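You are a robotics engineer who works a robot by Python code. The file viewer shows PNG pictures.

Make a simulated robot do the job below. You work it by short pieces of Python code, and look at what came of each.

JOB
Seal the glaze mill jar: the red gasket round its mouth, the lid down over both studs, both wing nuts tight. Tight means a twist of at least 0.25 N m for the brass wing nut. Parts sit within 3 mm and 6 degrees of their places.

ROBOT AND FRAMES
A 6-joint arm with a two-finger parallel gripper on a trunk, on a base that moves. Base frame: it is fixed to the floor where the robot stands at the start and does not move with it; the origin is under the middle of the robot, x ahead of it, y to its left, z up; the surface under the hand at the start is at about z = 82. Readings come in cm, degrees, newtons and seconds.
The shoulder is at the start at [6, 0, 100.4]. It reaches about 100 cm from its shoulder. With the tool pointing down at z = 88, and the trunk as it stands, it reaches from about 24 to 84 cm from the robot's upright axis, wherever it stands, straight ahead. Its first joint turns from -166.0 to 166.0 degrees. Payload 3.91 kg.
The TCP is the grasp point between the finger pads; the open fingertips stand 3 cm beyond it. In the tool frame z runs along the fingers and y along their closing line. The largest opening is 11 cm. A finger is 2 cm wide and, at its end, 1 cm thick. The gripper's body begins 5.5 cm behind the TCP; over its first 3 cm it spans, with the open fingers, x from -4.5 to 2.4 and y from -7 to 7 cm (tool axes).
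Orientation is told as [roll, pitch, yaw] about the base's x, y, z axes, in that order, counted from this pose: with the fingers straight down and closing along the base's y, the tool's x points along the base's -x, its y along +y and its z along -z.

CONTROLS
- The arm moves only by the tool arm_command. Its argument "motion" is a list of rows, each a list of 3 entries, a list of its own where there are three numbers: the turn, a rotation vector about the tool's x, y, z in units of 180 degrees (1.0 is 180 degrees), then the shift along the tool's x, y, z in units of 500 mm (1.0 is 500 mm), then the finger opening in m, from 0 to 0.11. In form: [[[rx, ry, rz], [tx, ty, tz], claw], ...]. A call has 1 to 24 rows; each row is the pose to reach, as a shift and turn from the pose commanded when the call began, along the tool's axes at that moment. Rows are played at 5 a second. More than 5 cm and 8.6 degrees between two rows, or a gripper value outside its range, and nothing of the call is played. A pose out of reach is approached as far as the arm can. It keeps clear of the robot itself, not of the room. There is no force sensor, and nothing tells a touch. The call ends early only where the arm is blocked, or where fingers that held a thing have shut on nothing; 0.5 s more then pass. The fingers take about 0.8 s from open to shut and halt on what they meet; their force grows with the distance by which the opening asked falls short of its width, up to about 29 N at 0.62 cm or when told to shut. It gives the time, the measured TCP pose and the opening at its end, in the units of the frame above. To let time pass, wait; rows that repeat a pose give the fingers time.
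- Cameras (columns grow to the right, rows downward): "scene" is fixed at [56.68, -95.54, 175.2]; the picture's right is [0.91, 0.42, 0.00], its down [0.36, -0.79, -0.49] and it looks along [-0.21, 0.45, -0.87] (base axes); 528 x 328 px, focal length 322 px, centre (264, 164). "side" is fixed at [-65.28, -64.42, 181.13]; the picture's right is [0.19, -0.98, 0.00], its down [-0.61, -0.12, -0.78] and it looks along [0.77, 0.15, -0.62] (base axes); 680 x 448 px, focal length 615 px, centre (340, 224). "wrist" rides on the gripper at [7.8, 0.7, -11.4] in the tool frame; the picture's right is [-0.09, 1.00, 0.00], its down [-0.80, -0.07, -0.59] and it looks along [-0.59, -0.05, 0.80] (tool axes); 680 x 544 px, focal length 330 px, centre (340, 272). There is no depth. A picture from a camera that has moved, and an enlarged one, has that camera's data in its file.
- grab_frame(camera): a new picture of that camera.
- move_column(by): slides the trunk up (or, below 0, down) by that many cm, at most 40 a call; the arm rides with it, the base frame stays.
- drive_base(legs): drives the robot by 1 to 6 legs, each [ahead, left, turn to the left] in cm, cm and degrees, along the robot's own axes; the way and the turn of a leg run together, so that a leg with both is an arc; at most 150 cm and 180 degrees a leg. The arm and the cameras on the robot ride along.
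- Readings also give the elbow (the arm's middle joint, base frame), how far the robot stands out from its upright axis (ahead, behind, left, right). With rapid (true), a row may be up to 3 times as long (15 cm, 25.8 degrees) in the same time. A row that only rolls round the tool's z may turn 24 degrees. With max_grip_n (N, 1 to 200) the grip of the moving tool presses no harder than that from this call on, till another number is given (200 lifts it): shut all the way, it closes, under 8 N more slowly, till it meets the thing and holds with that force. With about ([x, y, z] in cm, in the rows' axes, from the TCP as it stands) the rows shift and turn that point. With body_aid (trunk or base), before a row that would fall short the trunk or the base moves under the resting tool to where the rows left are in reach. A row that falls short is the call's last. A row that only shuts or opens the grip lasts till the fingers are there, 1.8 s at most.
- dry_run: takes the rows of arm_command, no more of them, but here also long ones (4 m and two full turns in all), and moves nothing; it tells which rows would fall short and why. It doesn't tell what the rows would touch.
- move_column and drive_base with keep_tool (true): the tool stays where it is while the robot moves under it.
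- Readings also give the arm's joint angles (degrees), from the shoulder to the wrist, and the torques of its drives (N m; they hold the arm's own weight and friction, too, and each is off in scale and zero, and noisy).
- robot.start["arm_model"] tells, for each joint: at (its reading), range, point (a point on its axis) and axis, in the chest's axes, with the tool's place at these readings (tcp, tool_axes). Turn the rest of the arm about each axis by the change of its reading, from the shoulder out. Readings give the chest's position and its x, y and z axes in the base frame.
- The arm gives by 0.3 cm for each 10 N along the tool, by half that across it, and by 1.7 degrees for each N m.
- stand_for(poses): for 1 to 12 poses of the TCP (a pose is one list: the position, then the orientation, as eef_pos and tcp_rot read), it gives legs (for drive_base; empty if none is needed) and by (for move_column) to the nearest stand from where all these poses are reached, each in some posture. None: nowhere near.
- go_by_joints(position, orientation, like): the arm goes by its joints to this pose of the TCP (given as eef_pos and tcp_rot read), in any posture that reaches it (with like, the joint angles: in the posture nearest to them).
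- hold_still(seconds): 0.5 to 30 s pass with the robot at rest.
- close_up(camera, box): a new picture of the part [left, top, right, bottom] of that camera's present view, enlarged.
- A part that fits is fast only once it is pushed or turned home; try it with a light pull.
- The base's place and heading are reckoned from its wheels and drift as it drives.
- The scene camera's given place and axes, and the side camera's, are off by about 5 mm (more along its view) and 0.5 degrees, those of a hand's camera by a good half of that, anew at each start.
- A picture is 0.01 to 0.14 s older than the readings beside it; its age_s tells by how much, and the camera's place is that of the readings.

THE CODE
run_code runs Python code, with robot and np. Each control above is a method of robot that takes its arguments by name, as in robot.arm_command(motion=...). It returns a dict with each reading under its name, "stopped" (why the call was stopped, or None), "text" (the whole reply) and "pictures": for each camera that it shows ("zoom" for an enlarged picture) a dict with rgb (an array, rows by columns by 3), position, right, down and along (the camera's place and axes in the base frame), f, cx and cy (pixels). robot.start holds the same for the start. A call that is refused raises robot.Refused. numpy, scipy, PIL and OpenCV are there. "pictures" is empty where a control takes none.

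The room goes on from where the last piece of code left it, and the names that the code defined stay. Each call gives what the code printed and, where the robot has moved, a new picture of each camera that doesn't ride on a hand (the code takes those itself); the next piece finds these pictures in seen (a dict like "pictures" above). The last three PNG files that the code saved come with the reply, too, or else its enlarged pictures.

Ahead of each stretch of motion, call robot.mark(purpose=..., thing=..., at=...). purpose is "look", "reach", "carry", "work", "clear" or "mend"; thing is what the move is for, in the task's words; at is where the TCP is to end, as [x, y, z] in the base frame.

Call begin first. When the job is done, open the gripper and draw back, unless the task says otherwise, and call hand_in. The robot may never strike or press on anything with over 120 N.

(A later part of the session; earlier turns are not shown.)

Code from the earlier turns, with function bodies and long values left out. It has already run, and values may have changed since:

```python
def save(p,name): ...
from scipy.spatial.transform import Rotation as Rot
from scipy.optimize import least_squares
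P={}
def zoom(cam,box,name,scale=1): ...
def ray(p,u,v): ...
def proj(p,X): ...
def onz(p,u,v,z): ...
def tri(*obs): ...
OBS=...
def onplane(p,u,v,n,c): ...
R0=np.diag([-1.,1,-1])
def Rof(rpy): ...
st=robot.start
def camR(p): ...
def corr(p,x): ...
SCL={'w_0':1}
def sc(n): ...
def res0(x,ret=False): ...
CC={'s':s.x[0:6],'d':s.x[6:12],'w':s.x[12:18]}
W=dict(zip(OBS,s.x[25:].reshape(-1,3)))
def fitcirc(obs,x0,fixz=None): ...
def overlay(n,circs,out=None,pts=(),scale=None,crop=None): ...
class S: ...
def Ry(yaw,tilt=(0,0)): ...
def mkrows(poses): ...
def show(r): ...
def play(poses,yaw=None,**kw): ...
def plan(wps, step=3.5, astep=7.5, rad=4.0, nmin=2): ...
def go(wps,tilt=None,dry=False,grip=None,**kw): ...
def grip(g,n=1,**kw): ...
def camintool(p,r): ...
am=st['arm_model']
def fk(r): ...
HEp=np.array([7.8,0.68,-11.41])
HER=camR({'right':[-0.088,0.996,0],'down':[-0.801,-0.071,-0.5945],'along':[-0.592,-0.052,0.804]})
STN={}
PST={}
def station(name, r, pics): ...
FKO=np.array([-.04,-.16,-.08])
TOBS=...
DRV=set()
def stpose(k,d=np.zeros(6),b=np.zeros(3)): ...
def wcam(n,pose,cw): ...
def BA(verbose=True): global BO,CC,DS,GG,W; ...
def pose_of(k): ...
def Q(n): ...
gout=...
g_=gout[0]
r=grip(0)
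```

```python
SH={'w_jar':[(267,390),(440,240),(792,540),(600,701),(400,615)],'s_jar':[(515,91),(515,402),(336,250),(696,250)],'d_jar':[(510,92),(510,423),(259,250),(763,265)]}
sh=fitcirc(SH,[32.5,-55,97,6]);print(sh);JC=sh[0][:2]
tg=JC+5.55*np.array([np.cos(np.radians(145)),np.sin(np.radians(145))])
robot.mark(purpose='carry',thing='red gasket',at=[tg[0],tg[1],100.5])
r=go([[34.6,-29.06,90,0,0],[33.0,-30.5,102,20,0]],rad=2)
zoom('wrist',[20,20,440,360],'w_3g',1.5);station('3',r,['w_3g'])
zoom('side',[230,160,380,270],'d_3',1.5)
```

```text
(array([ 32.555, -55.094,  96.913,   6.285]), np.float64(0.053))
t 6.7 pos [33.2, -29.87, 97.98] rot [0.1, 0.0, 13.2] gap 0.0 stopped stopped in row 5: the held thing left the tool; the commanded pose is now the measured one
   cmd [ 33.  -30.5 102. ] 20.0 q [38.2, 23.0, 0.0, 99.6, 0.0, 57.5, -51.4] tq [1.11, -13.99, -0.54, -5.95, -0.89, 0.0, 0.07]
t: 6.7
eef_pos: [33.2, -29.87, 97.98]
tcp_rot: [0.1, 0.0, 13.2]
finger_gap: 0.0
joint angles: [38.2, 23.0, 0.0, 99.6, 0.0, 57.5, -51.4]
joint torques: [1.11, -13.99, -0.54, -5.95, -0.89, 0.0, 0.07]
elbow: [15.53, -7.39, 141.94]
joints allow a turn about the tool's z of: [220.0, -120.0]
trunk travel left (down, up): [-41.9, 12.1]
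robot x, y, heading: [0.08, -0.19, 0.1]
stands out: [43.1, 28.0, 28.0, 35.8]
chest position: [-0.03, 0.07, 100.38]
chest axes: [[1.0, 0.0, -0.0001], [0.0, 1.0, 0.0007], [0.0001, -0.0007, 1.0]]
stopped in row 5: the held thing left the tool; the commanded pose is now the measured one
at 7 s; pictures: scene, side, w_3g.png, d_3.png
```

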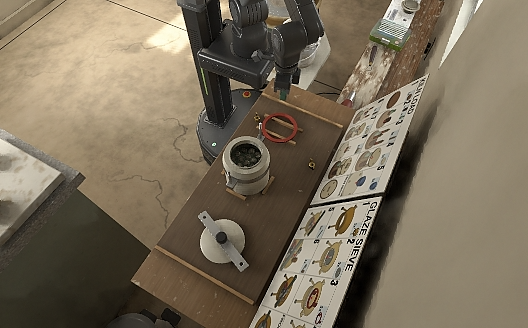

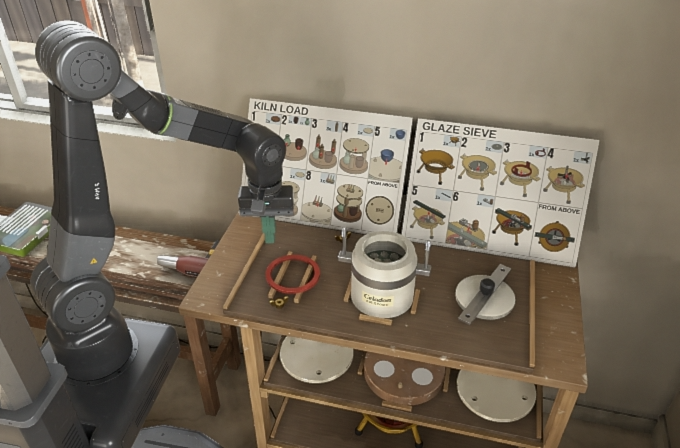

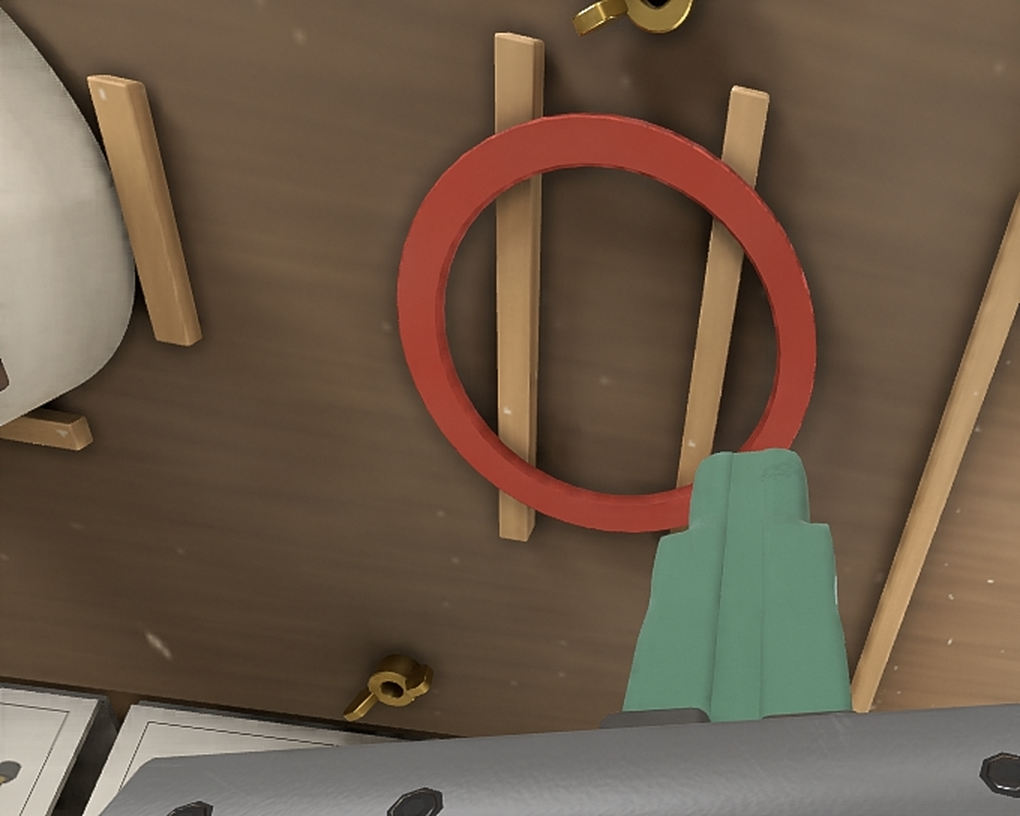

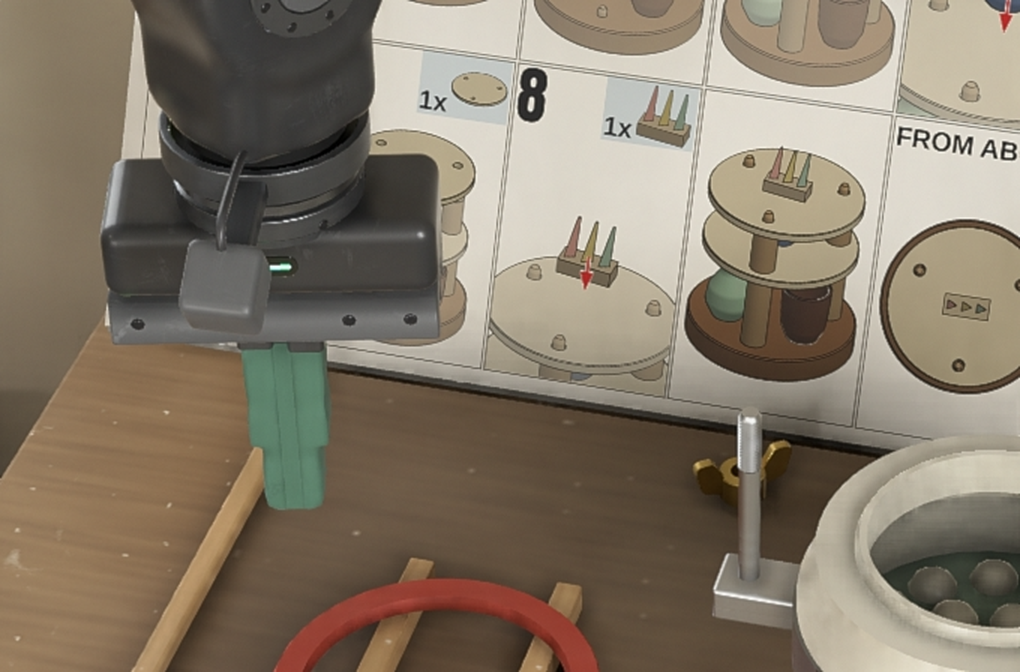

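```python
def resync(k):
    p,R,g=STN[k];S.p=p.copy();S.R=R.copy();e=Rot.from_matrix(R@R0.T).as_euler('xyz',degrees=True);S.yaw=S.yaw+((e[2]-S.yaw+180)%360-180);S.tilt=np.zeros(2);print(S.p,e,S.yaw)
PST['d_3']='3'
OBS['sp2']+=[('w_2g',389,621.5),('w_3g',507,411)];OBS['sp1']+=[('w_3g',692,442.5)];OBS['sp9']+=[('w_2g',517,546),('w_3g',604,381)]
OBS['sp8']+=[('w_2g',399,103),('w_3g',625,81)];OBS['sp5']+=[('w_3g',158,644)];OBS['n2']+=[('w_3g',391,688.5)]
TOBS+=[('d_3',410.5,319,('s',0),1.5),('d_3',349,320.5,('s',1),1.5),('d_3',138,324.5,('s',3),1.5)]
BA();resync('3')
g3=fitcirc({'w_3g':[(397,300),(590,116),(816,345),(640,532),(470,475),(450,168),(760,197)]},[34,-34,85,6],fixz=W['sp2'][2]+.62);print(g3)
g_=g3[0];overlay('w_3g',[g_,[g_[0],g_[1],g_[2],5.05],[g_[0],g_[1],W['sp2'][2],5.05]])
for uv in [(495,40),(544,47),(500,538),(532,540),(731,92),(768,97),(678,480),(712,450)]:print(onz(Q('w_3g'),uv[0]/1.5,uv[1]/1.5,84.4))
```

```text
studA [ 32.959 -46.329 101.239]
     w_jar (826, 557) [0.5 2.9]
studB [ 32.046 -63.906 101.242]
     s_jar (373, 381) [ 0.1 -1.7]
h1 [ 27.734 -73.822  85.804]
h2 [ 43.654 -81.192  85.853]
knob [ 35.74  -77.513  88.762]
c1 [ 26.875 -71.892  85.76 ]
c2 [ 25.729 -74.394  85.803]
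c3 [ 45.705 -80.663  85.774]
c4 [ 44.492 -83.116  85.821]
n1 [ 25.391 -33.426  84.403]
n2 [ 49.885 -42.893  84.389]
sp1 [ 37.208 -31.545  84.376]
sp2 [ 36.928 -37.514  84.369]
sp3 [ 44.466 -28.192  83.195]
sp4 [ 25.032 -61.411  83.124]
sp5 [ 49.854 -52.711  83.146]
sp6 [ 48.944 -73.761  83.17 ]
sp7 [ 30.203 -81.942  83.16 ]
sp8 [ 27.54  -34.26   83.083]
sp9 [ 35.955 -34.641  83.165]
{'s': array([ 0.079, -0.095, -1.177, -0.311,  0.023, -0.584]), 'd': array([ 0.124, -0.097,  0.044,  0.099,  0.011, -0.097]), 'w': array([ 0.347, -0.099,  0.651,  0.169,  0.205,  0.007])} [ 0.973  0.075  2.996  2.326 -6.4    4.586  2.524] base [-0.  0.  0.] sd w [0.02  0.05  0.079 0.107 0.079 0.072] cost 15.227606003495403
0 [-0.007  0.033 -0.008  0.065  0.043 -0.016]
1 [-0.015 -0.006 -0.01   0.017  0.003 -0.005]
2 [-0.    -0.013  0.004 -0.005 -0.002 -0.007]
3 [ 0.021 -0.009  0.011 -0.001 -0.03   0.014]
[ 33.221 -29.809  97.827] [ 0.085  0.03  13.182] 13.181788584670414
(array([ 34.485, -34.203,  84.989,   6.244]), np.float64(0.088))
[ 27.055 -37.296  84.4  ]
[ 27.024 -36.092  84.4  ]
[ 41.816 -38.029  84.4  ]
[ 41.74 -36.9   84.4 ]
[ 27.294 -31.35   84.4  ]
[ 27.265 -30.391  84.4  ]
[ 38.609 -31.894  84.4  ]
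[ 37.339 -30.856  84.4  ]
at 7 s; pictures: o_w_3g.png
```

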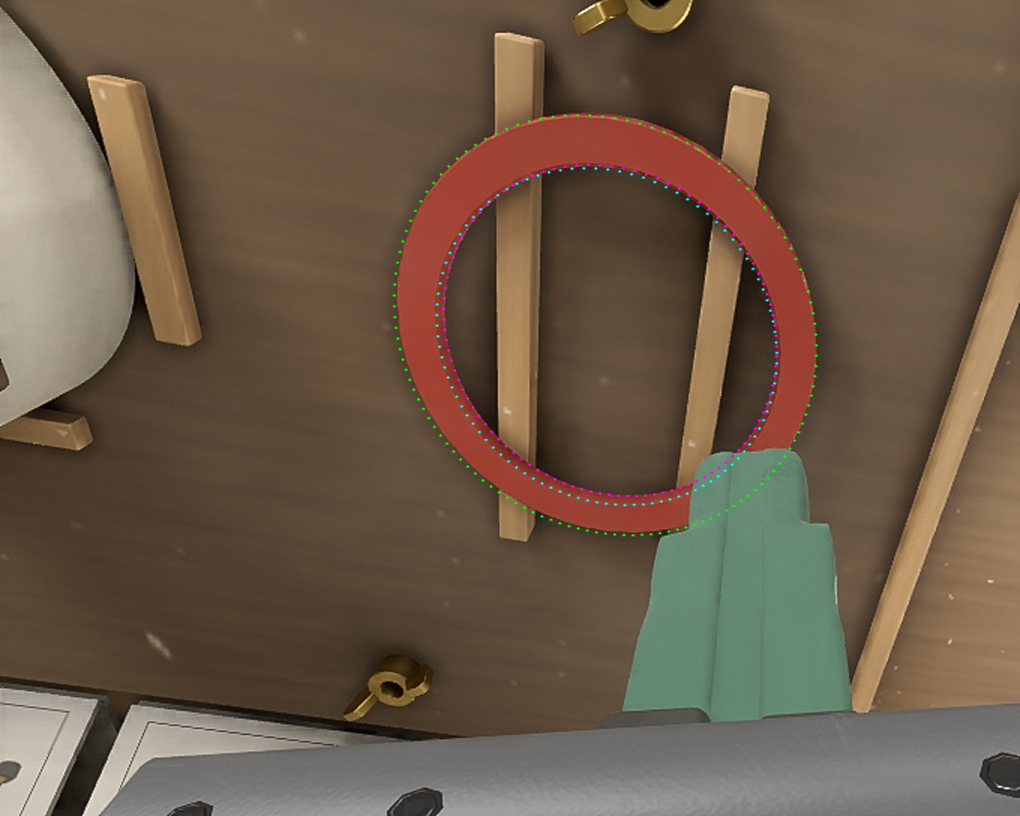

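```python
S.g=0
robot.mark(purpose='mend',thing='red gasket',at=[34.46,-34.17,86.95])
r=go([[34.46,-34.17,90.5,-93,6.6],[34.46,-34.17,86.95,-93,6.6]],step=2,astep=8.2,rad=1.5)
zoom('wrist',[110,20,560,380],'w_4g',1.5);station('4',r,['w_4g'])
overlay('w_4g',[[34.46,-34.17,84.99,6.15],[34.46,-34.17,84.99,5.05]])
zoom('side',[240,225,353,310],'d_4',1.5)
```

```text
t 10.6 pos [34.6, -34.25, 86.99] rot [-0.2, 0.0, -93.0] gap 6.72 stopped None
   cmd [ 34.46 -34.17  86.95] -93.0 q [41.6, 38.7, 0.0, 98.0, -0.2, 43.4, 51.6] tq [0.92, -19.67, -0.21, -3.91, -0.6, -0.01, -0.01]
at 11 s; pictures: scene, side, w_4g.png, o_w_4g.png, d_4.png
```

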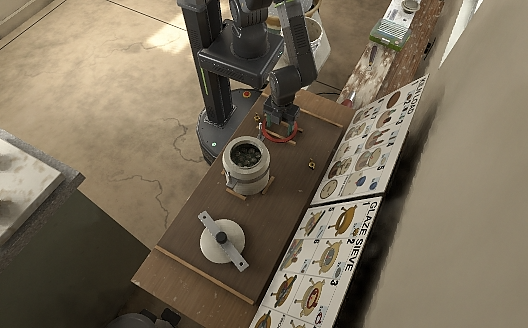

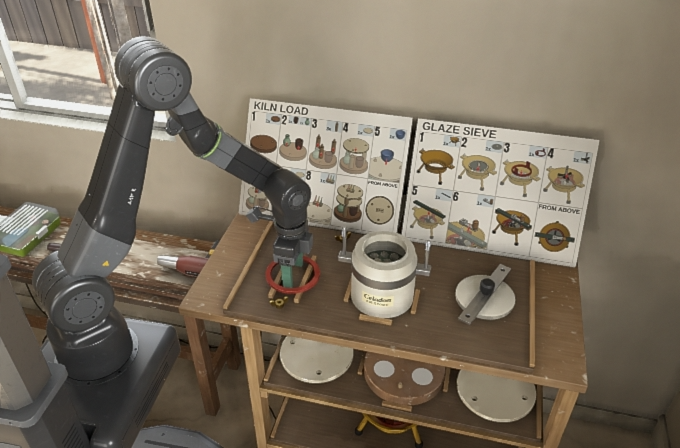

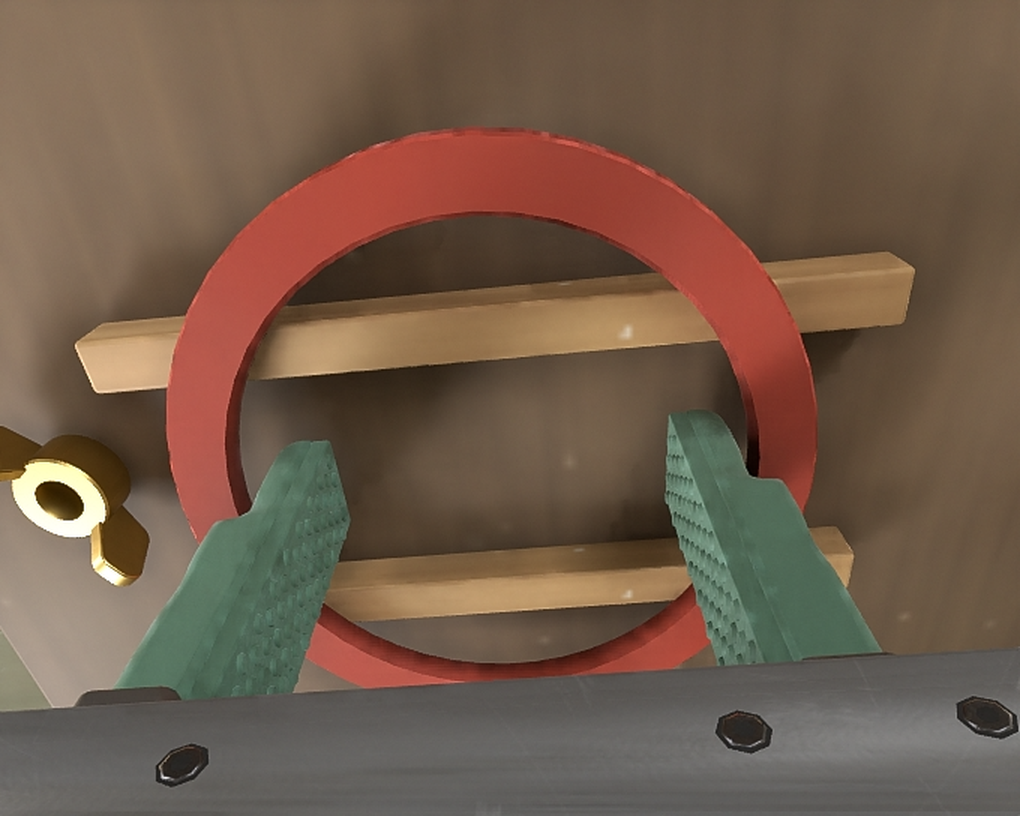

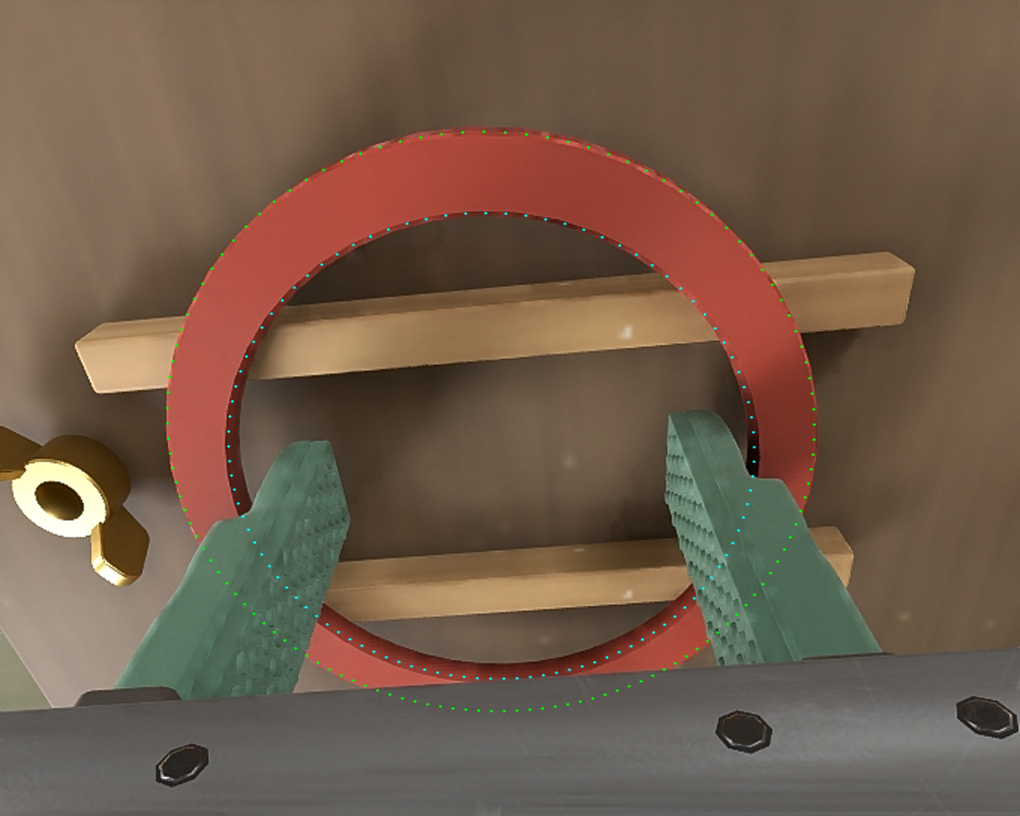

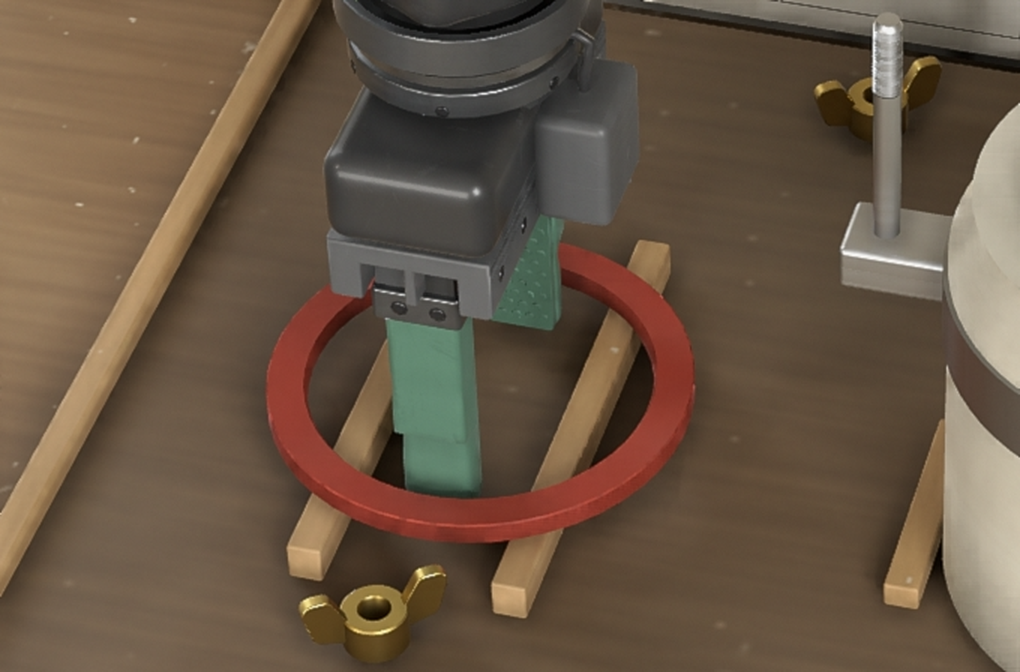

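```python
r=grip(8.2)
if r['finger_gap']<8.1:
    r=go([[34.46,-34.17,89.0,-93,8.2]],step=1.2)
zoom('wrist',[110,20,560,380],'w_5g',1.5);station('5',r,['w_5g'])
p5=STN['5'][0];z5=p5[2]-(STN['4'][0][2]-84.99)
overlay('w_5g',[[p5[0],p5[1],z5,6.15],[p5[0],p5[1],z5,5.05]])
zoom('side',[240,225,353,310],'d_5',1.5)
```

```text
t 11.2 pos [34.55, -34.05, 86.97] rot [-0.3, 0.1, -93.0] gap 7.94 stopped None
   cmd [ 34.46 -34.17  86.95] -93.0 q [41.5, 38.7, 0.0, 98.1, -0.2, 43.4, 51.7] tq [0.69, -19.45, -0.3, -3.79, -0.55, -0.08, -0.02]
t 12.5 pos [34.75, -34.22, 88.89] rot [-0.3, 0.1, -93.0] gap 7.93 stopped None
   cmd [ 34.46 -34.17  89.  ] -93.0 q [41.6, 36.4, 0.0, 97.3, -0.2, 46.5, 51.5] tq [0.33, -19.06, -0.26, -4.55, -0.66, 0.02, 0.03]
at 13 s; pictures: scene, side, w_5g.png, o_w_5g.png, d_5.png
```

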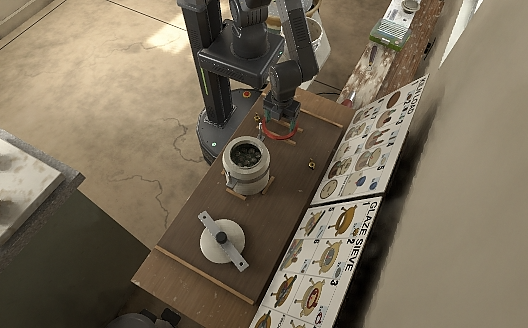

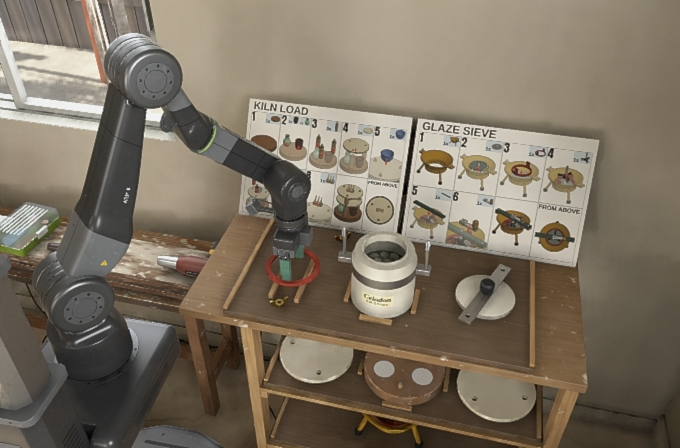

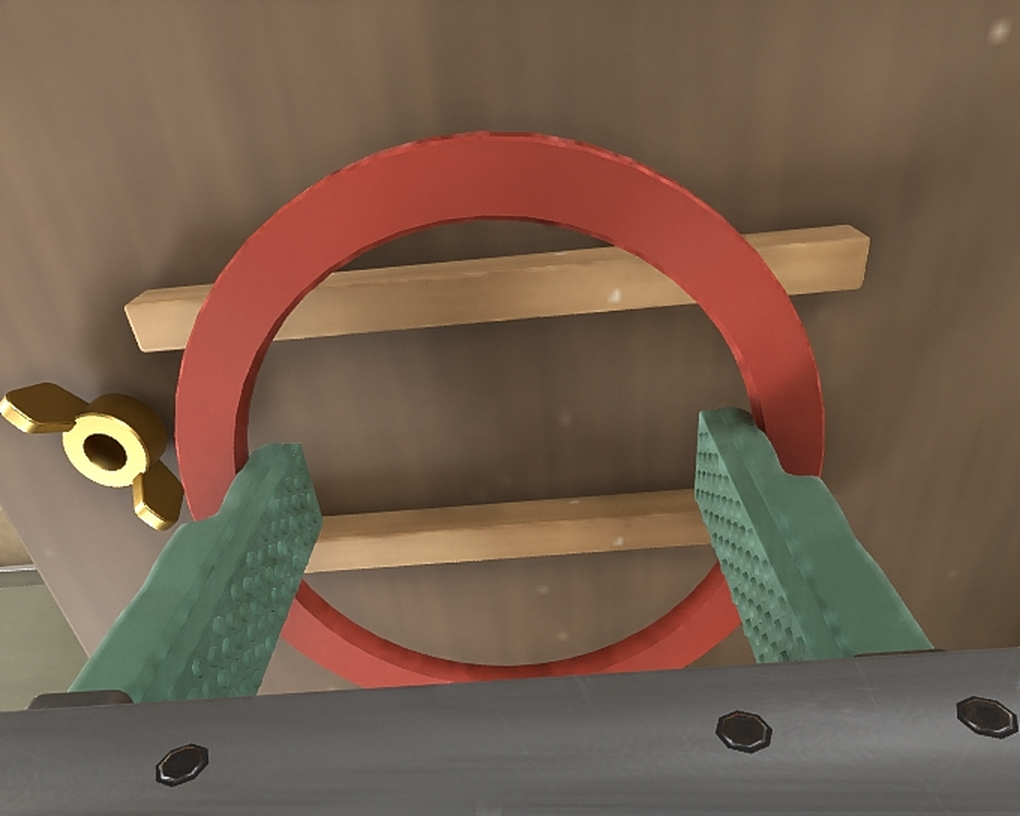

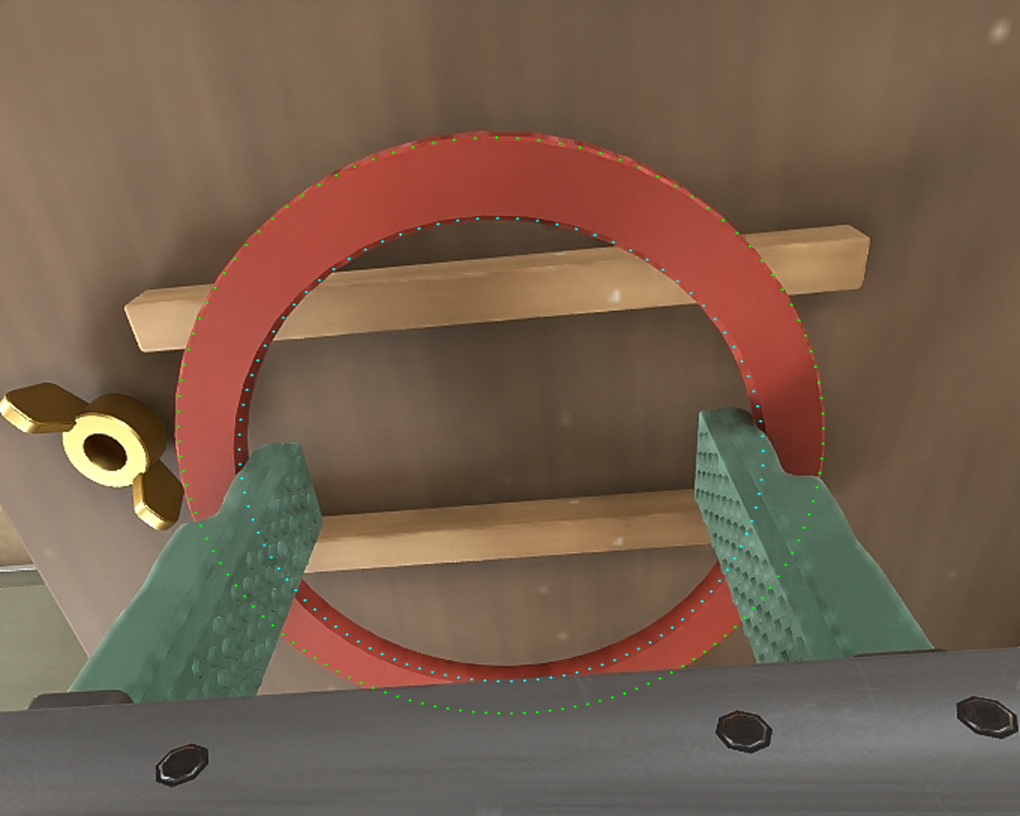

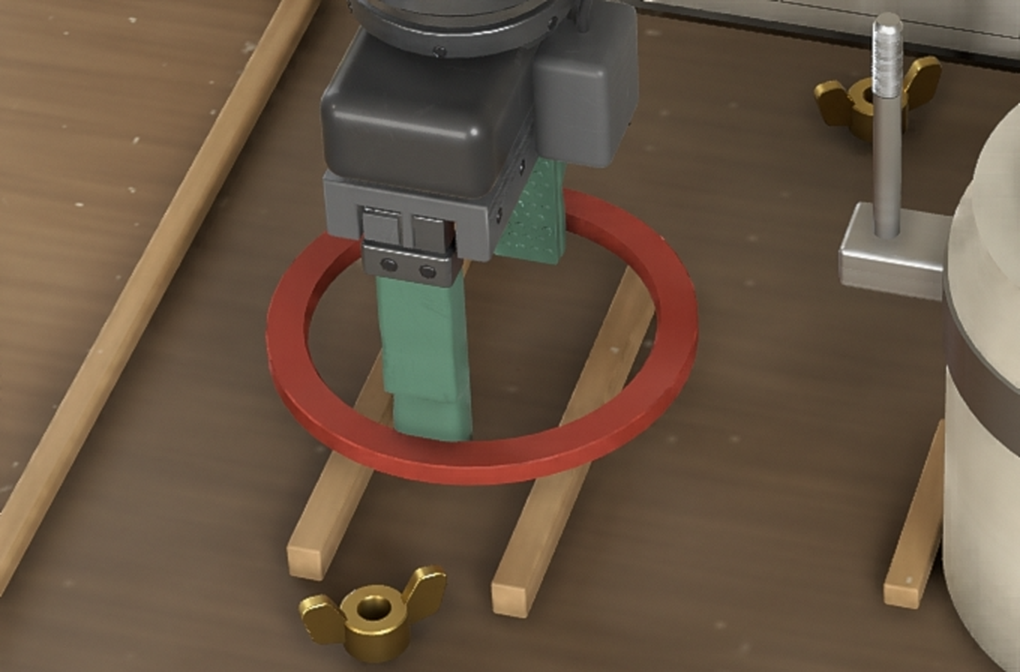

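```python
sh=fitcirc(SH,[32.5,-55,97,6]);print(sh);JC=sh[0][:2]
S.p=S.p+np.array([.1,0,0])
robot.mark(purpose='carry',thing='red gasket',at=[JC[0],JC[1],100.5])
r=go([[34.4,-35,108.5,-98,8.2],[JC[0],JC[1],108.5,-110,8.2],[JC[0],JC[1],101.7,-110,8.2]],rad=6)
zoom('wrist',[110,0,560,360],'w_6g',1.5);station('6',r,['w_6g','d_6','s_6'])
p5=STN['6'][0];z5=p5[2]-(STN['4'][0][2]-84.99);print(p5)
overlay('w_6g',[[p5[0],p5[1],z5,6.15],[JC[0],JC[1],sh[0][2]+.5,4.48]],pts=[W['studA'],W['studB']])
zoom('side',[328,205,442,285],'d_6',1.5);zoom('scene',[200,120,295,195],'s_6',2)
```

```text
(array([ 32.546, -55.092,  96.89 ,   6.289]), np.float64(0.054))
t 15.9 pos [32.51, -55.13, 101.63] rot [0.0, 0.0, -110.0] gap 7.93 stopped None
   cmd [ 32.546 -55.092 101.7  ] -110.0 q [58.0, 44.2, 0.0, 57.9, 0.0, 77.7, 51.9] tq [0.42, -24.86, -0.07, -7.29, -0.9, -0.05, 0.04]
[ 32.588 -55.086 101.571]
at 16 s; pictures: scene, side, o_w_6g.png, d_6.png, s_6.png
```

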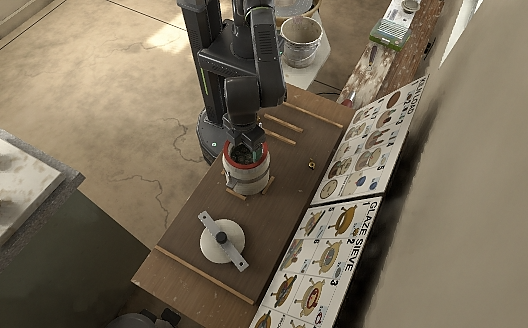

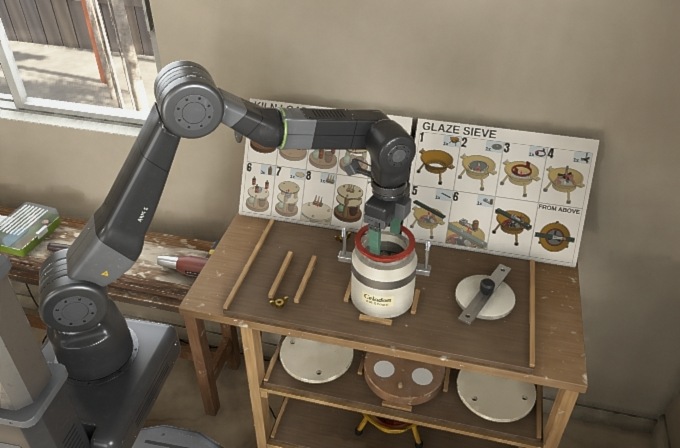

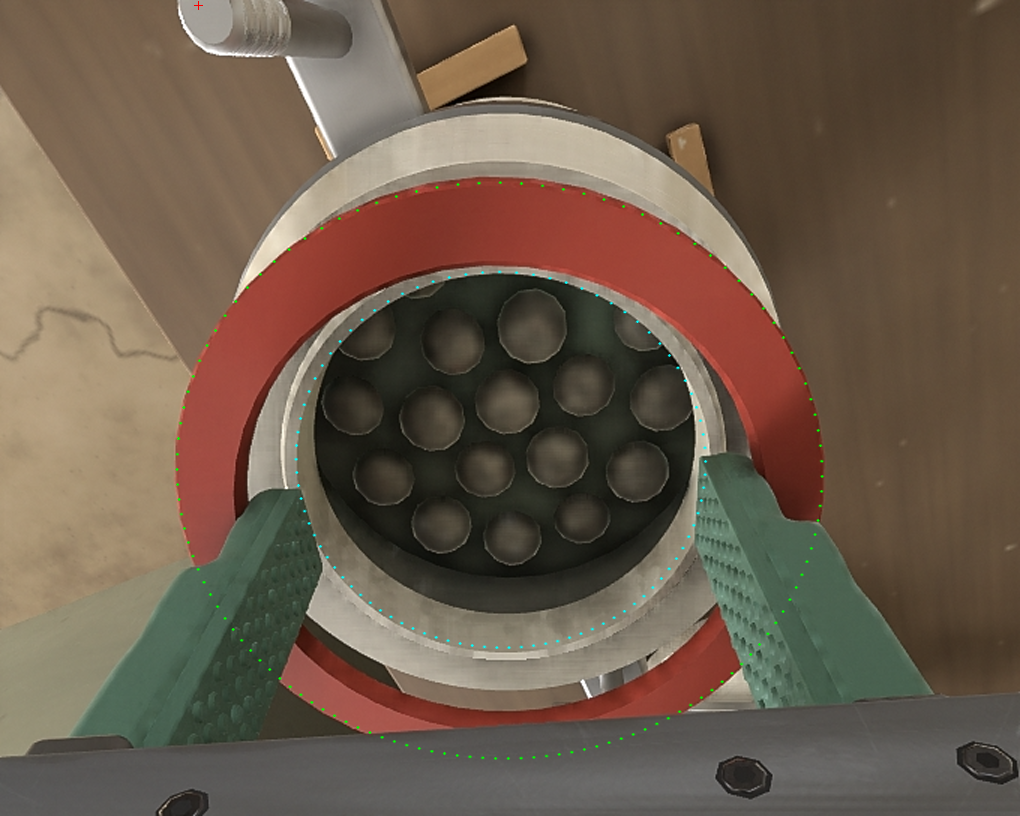

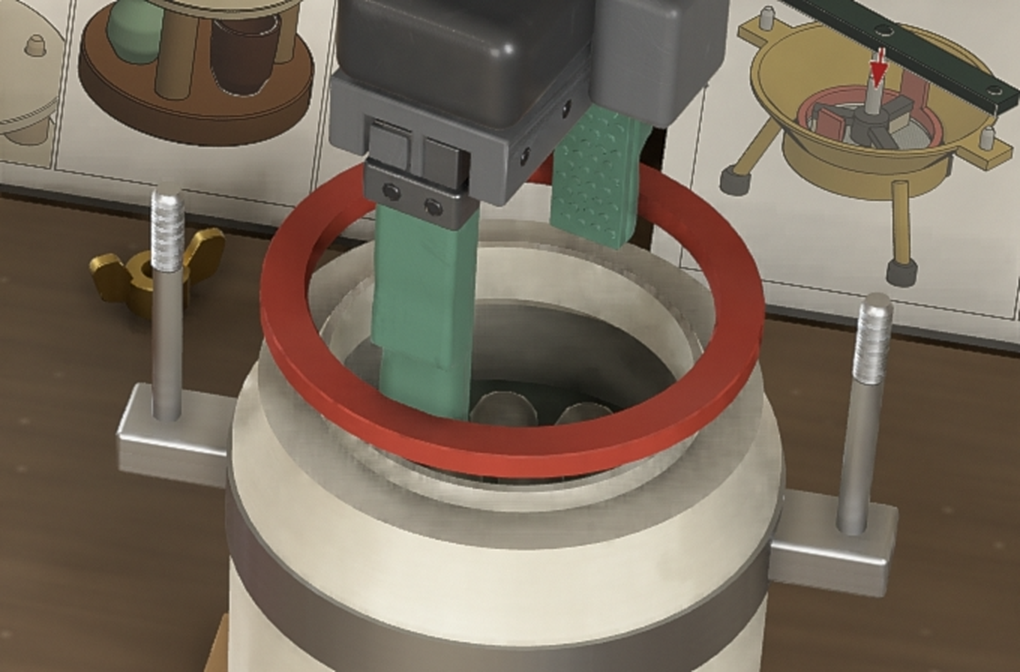

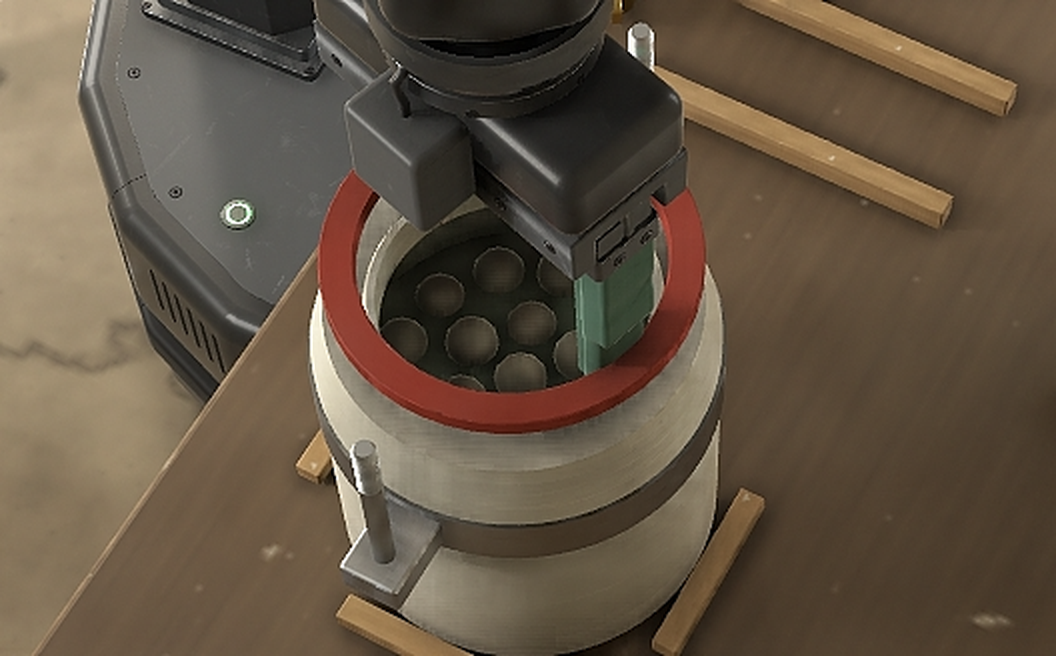

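```python
robot.mark(purpose='carry',thing='red gasket',at=[JC[0],JC[1],100.5])
r=go([[JC[0],JC[1],100.55,-110,8.2]],step=1)
print(fk(r)[0]+FKO)
e=(np.array(r['eef_pos'])+fk(r)[0]+FKO)/2
if np.linalg.norm(e[:2]-JC)<0.2:
    robot.mark(purpose='clear',thing='red gasket',at=[JC[0],JC[1],108])
    r=grip(6.5)
zoom('wrist',[110,0,560,360],'w_7g',1.5);station('7',r,['w_7g','d_7','s_7'])
overlay('w_7g',[[JC[0],JC[1],sh[0][2]+.62,6.15],[JC[0],JC[1],sh[0][2]+.5,4.48]],pts=[W['studA'],W['studB']])
zoom('side',[328,205,442,285],'d_7',1.5);zoom('scene',[200,120,295,195],'s_7',2)
```

```text
t 17.0 pos [32.57, -55.11, 100.56] rot [0.0, 0.1, -110.0] gap 7.93 stopped None
   cmd [ 32.546 -55.092 100.55 ] -110.0 q [58.1, 44.9, 0.0, 58.7, 0.0, 76.4, 51.8] tq [0.95, -25.39, -0.24, -7.13, -0.79, -0.14, 0.03]
[ 32.532 -55.097 100.439]
t 17.9 pos [32.6, -55.14, 100.59] rot [-0.1, 0.1, -109.9] gap 6.51 stopped None
   cmd [ 32.546 -55.092 100.55 ] -110.0 q [58.1, 45.0, 0.0, 58.4, 0.0, 76.7, 51.8] tq [0.72, -24.74, -0.4, -7.23, -0.82, -0.02, 0.1]
at 18 s; pictures: scene, side, o_w_7g.png, d_7.png, s_7.png
```

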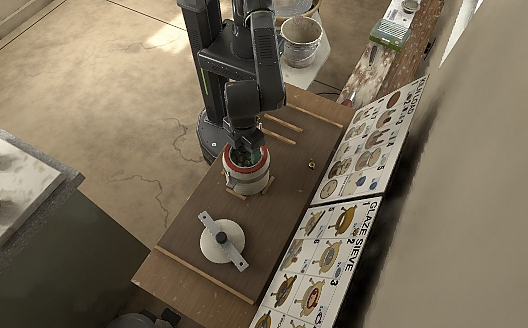

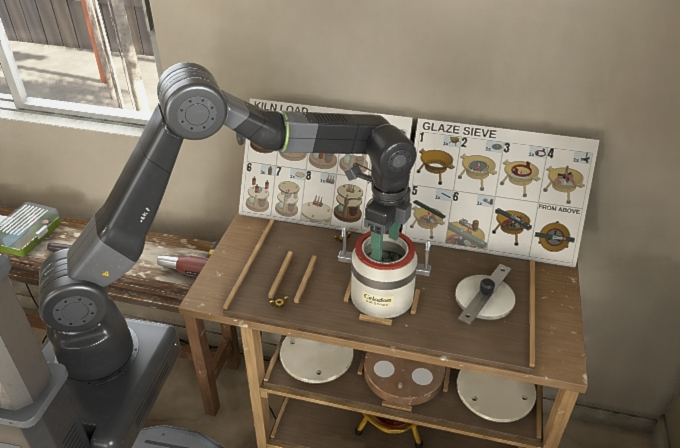

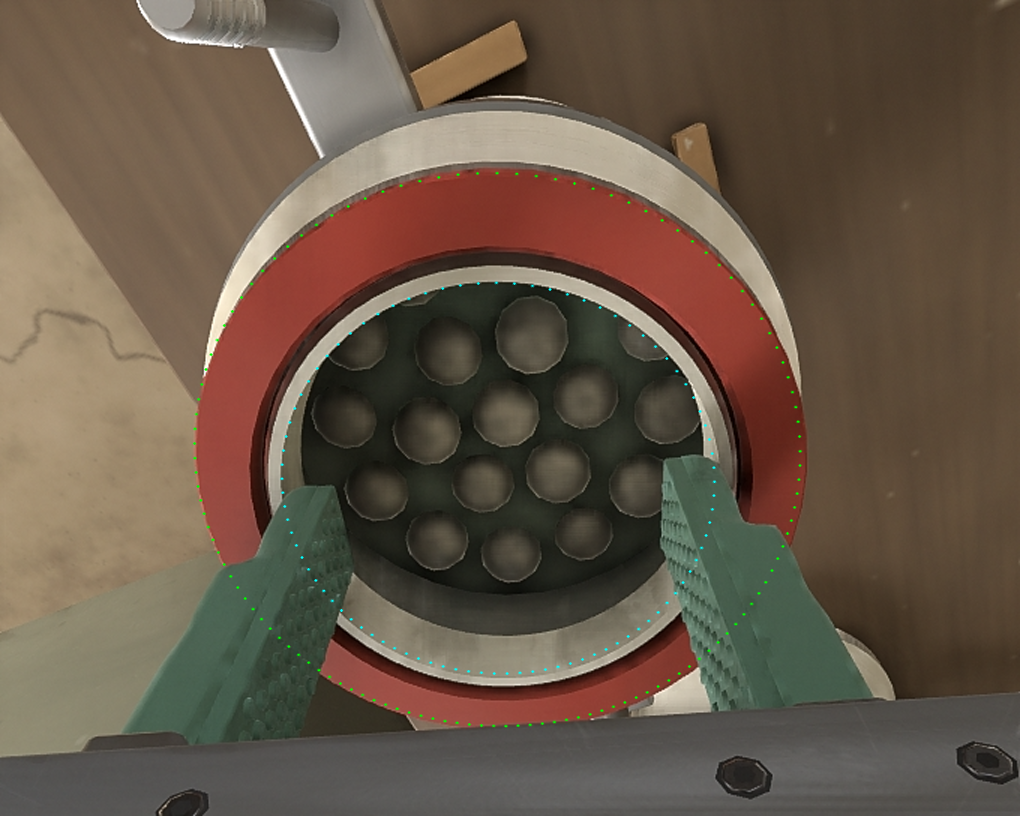

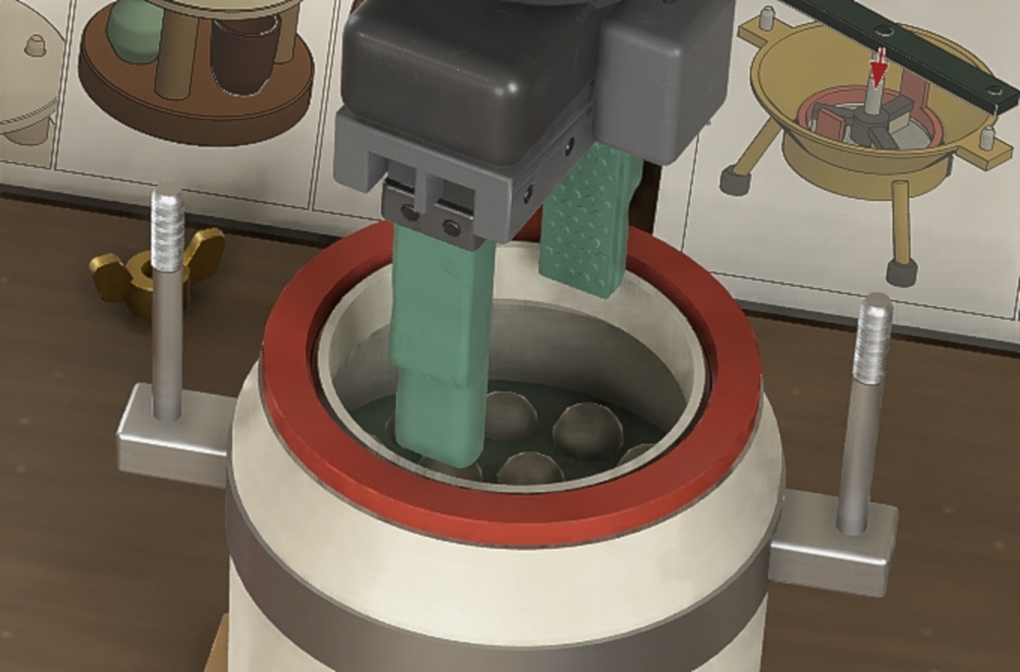

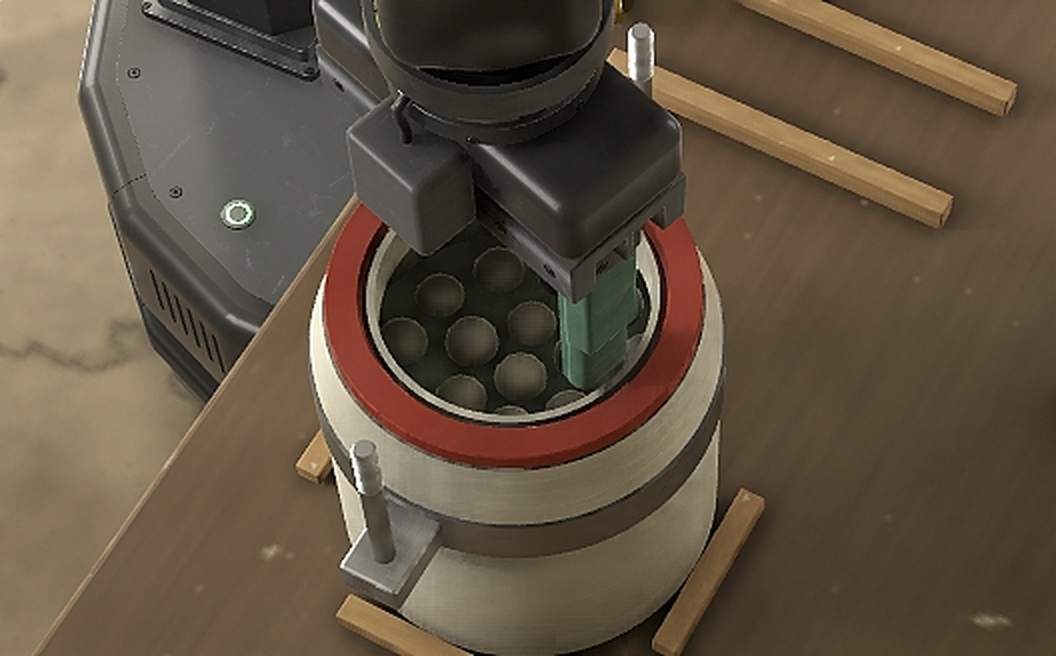

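```python
r=go([[JC[0]+2,JC[1]-.5,108.5,-114.8,6.5]])
robot.mark(purpose='reach',thing='lid',at=[35.7,-77.5,89.2])
r=robot.drive_base(legs=[[-13,-20,0]]);S.r=r;print(r['text'])
P['w_8']=robot.grab_frame(camera='wrist')['pictures']['wrist'];SCL['w_8']=1.5
print(station('8',r,['w_8','d_8','s_8']));DRV.add('8')
overlay('w_8',[],pts=[W[k] for k in W])
```

```text
t 19.4 pos [34.46, -55.64, 108.58] rot [0.2, -0.1, -114.6] gap 6.51 stopped None
   cmd [ 34.546 -55.592 108.5  ] -114.8 q [56.8, 43.6, 0.0, 47.7, -0.1, 88.5, 57.8] tq [1.08, -24.87, -0.07, -8.07, -0.87, 0.03, -0.02]
t: 21.4
eef_pos: [21.88, -75.32, 108.51]
tcp_rot: [0.2, -0.1, -114.2]
finger_gap: 6.51
joint angles: [56.8, 43.6, 0.0, 47.7, -0.1, 88.5, 57.7]
joint torques: [1.01, -25.21, -0.29, -8.1, -0.88, -0.02, 0.04]
elbow: [7.56, -41.3, 134.93]
trunk travel left (down, up): [-41.9, 12.1]
robot x, y, heading: [-13.08, -19.79, 0.5]
stands out: [44.7, 28.0, 28.0, 60.6]
chest position: [-12.84, -19.89, 100.35]
chest axes: [[1.0, 0.0068, -0.0006], [-0.0068, 1.0, 0.002], [0.0006, -0.002, 1.0]]
[array([ 21.88, -75.32, 108.51]), array([ 21.954, -75.19 , 108.482]), array([ 21.87 , -75.304, 108.332])]
at 21 s; pictures: scene, side, o_w_8.png
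```

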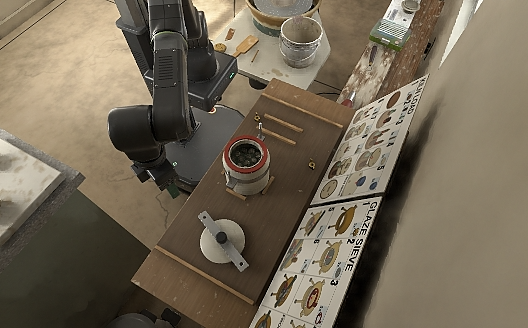

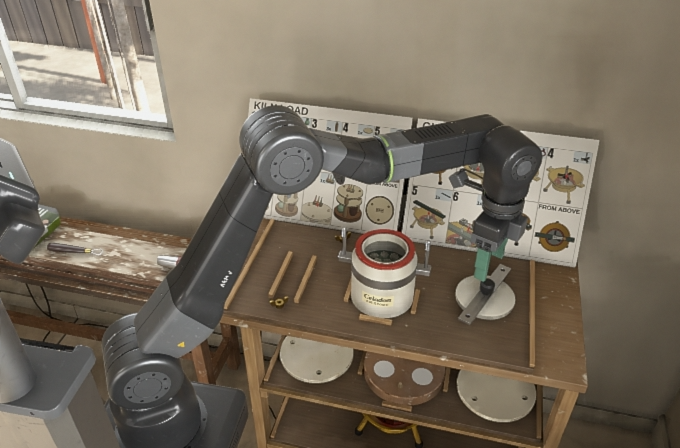

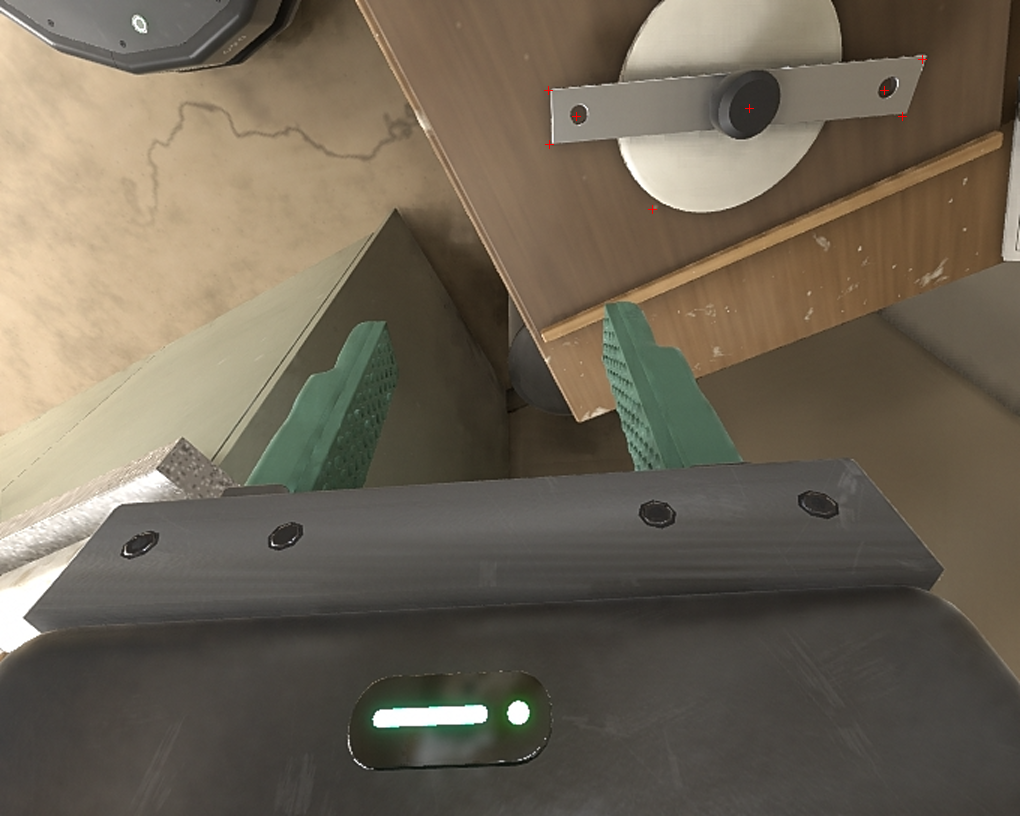

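```python
zoom('wrist',[355,0,635,170],'w_8l',1.5);PST['w_8l']='8'
K=(W['h1']+W['h2'])/2;print(K,W['knob'])
kz=W['knob'][2]
overlay('d_lid',[[K[0],K[1],kz,1.2],[K[0],K[1],kz-.4,1.65],[K[0],K[1],kz-1.7,1.6],[K[0],K[1],K[2],1.3],[K[0],K[1],K[2]-.5,6.7],[K[0],K[1],K[2]-1.4,6.7]])
overlay('w_lid',[[K[0],K[1],kz,1.2],[K[0],K[1],kz-.4,1.65],[K[0],K[1],kz-1.7,1.6],[K[0],K[1],K[2],1.3],[*W['h1'],.55],[*W['h2'],.55],[*W['studB'],.3],[*(W['studB']-[0,0,2.3]),.4]])
```

```text
[ 35.694 -77.507  85.829] [ 35.74  -77.513  88.762]
at 21 s; pictures: w_8l.png, o_d_lid.png, o_w_lid.png
```

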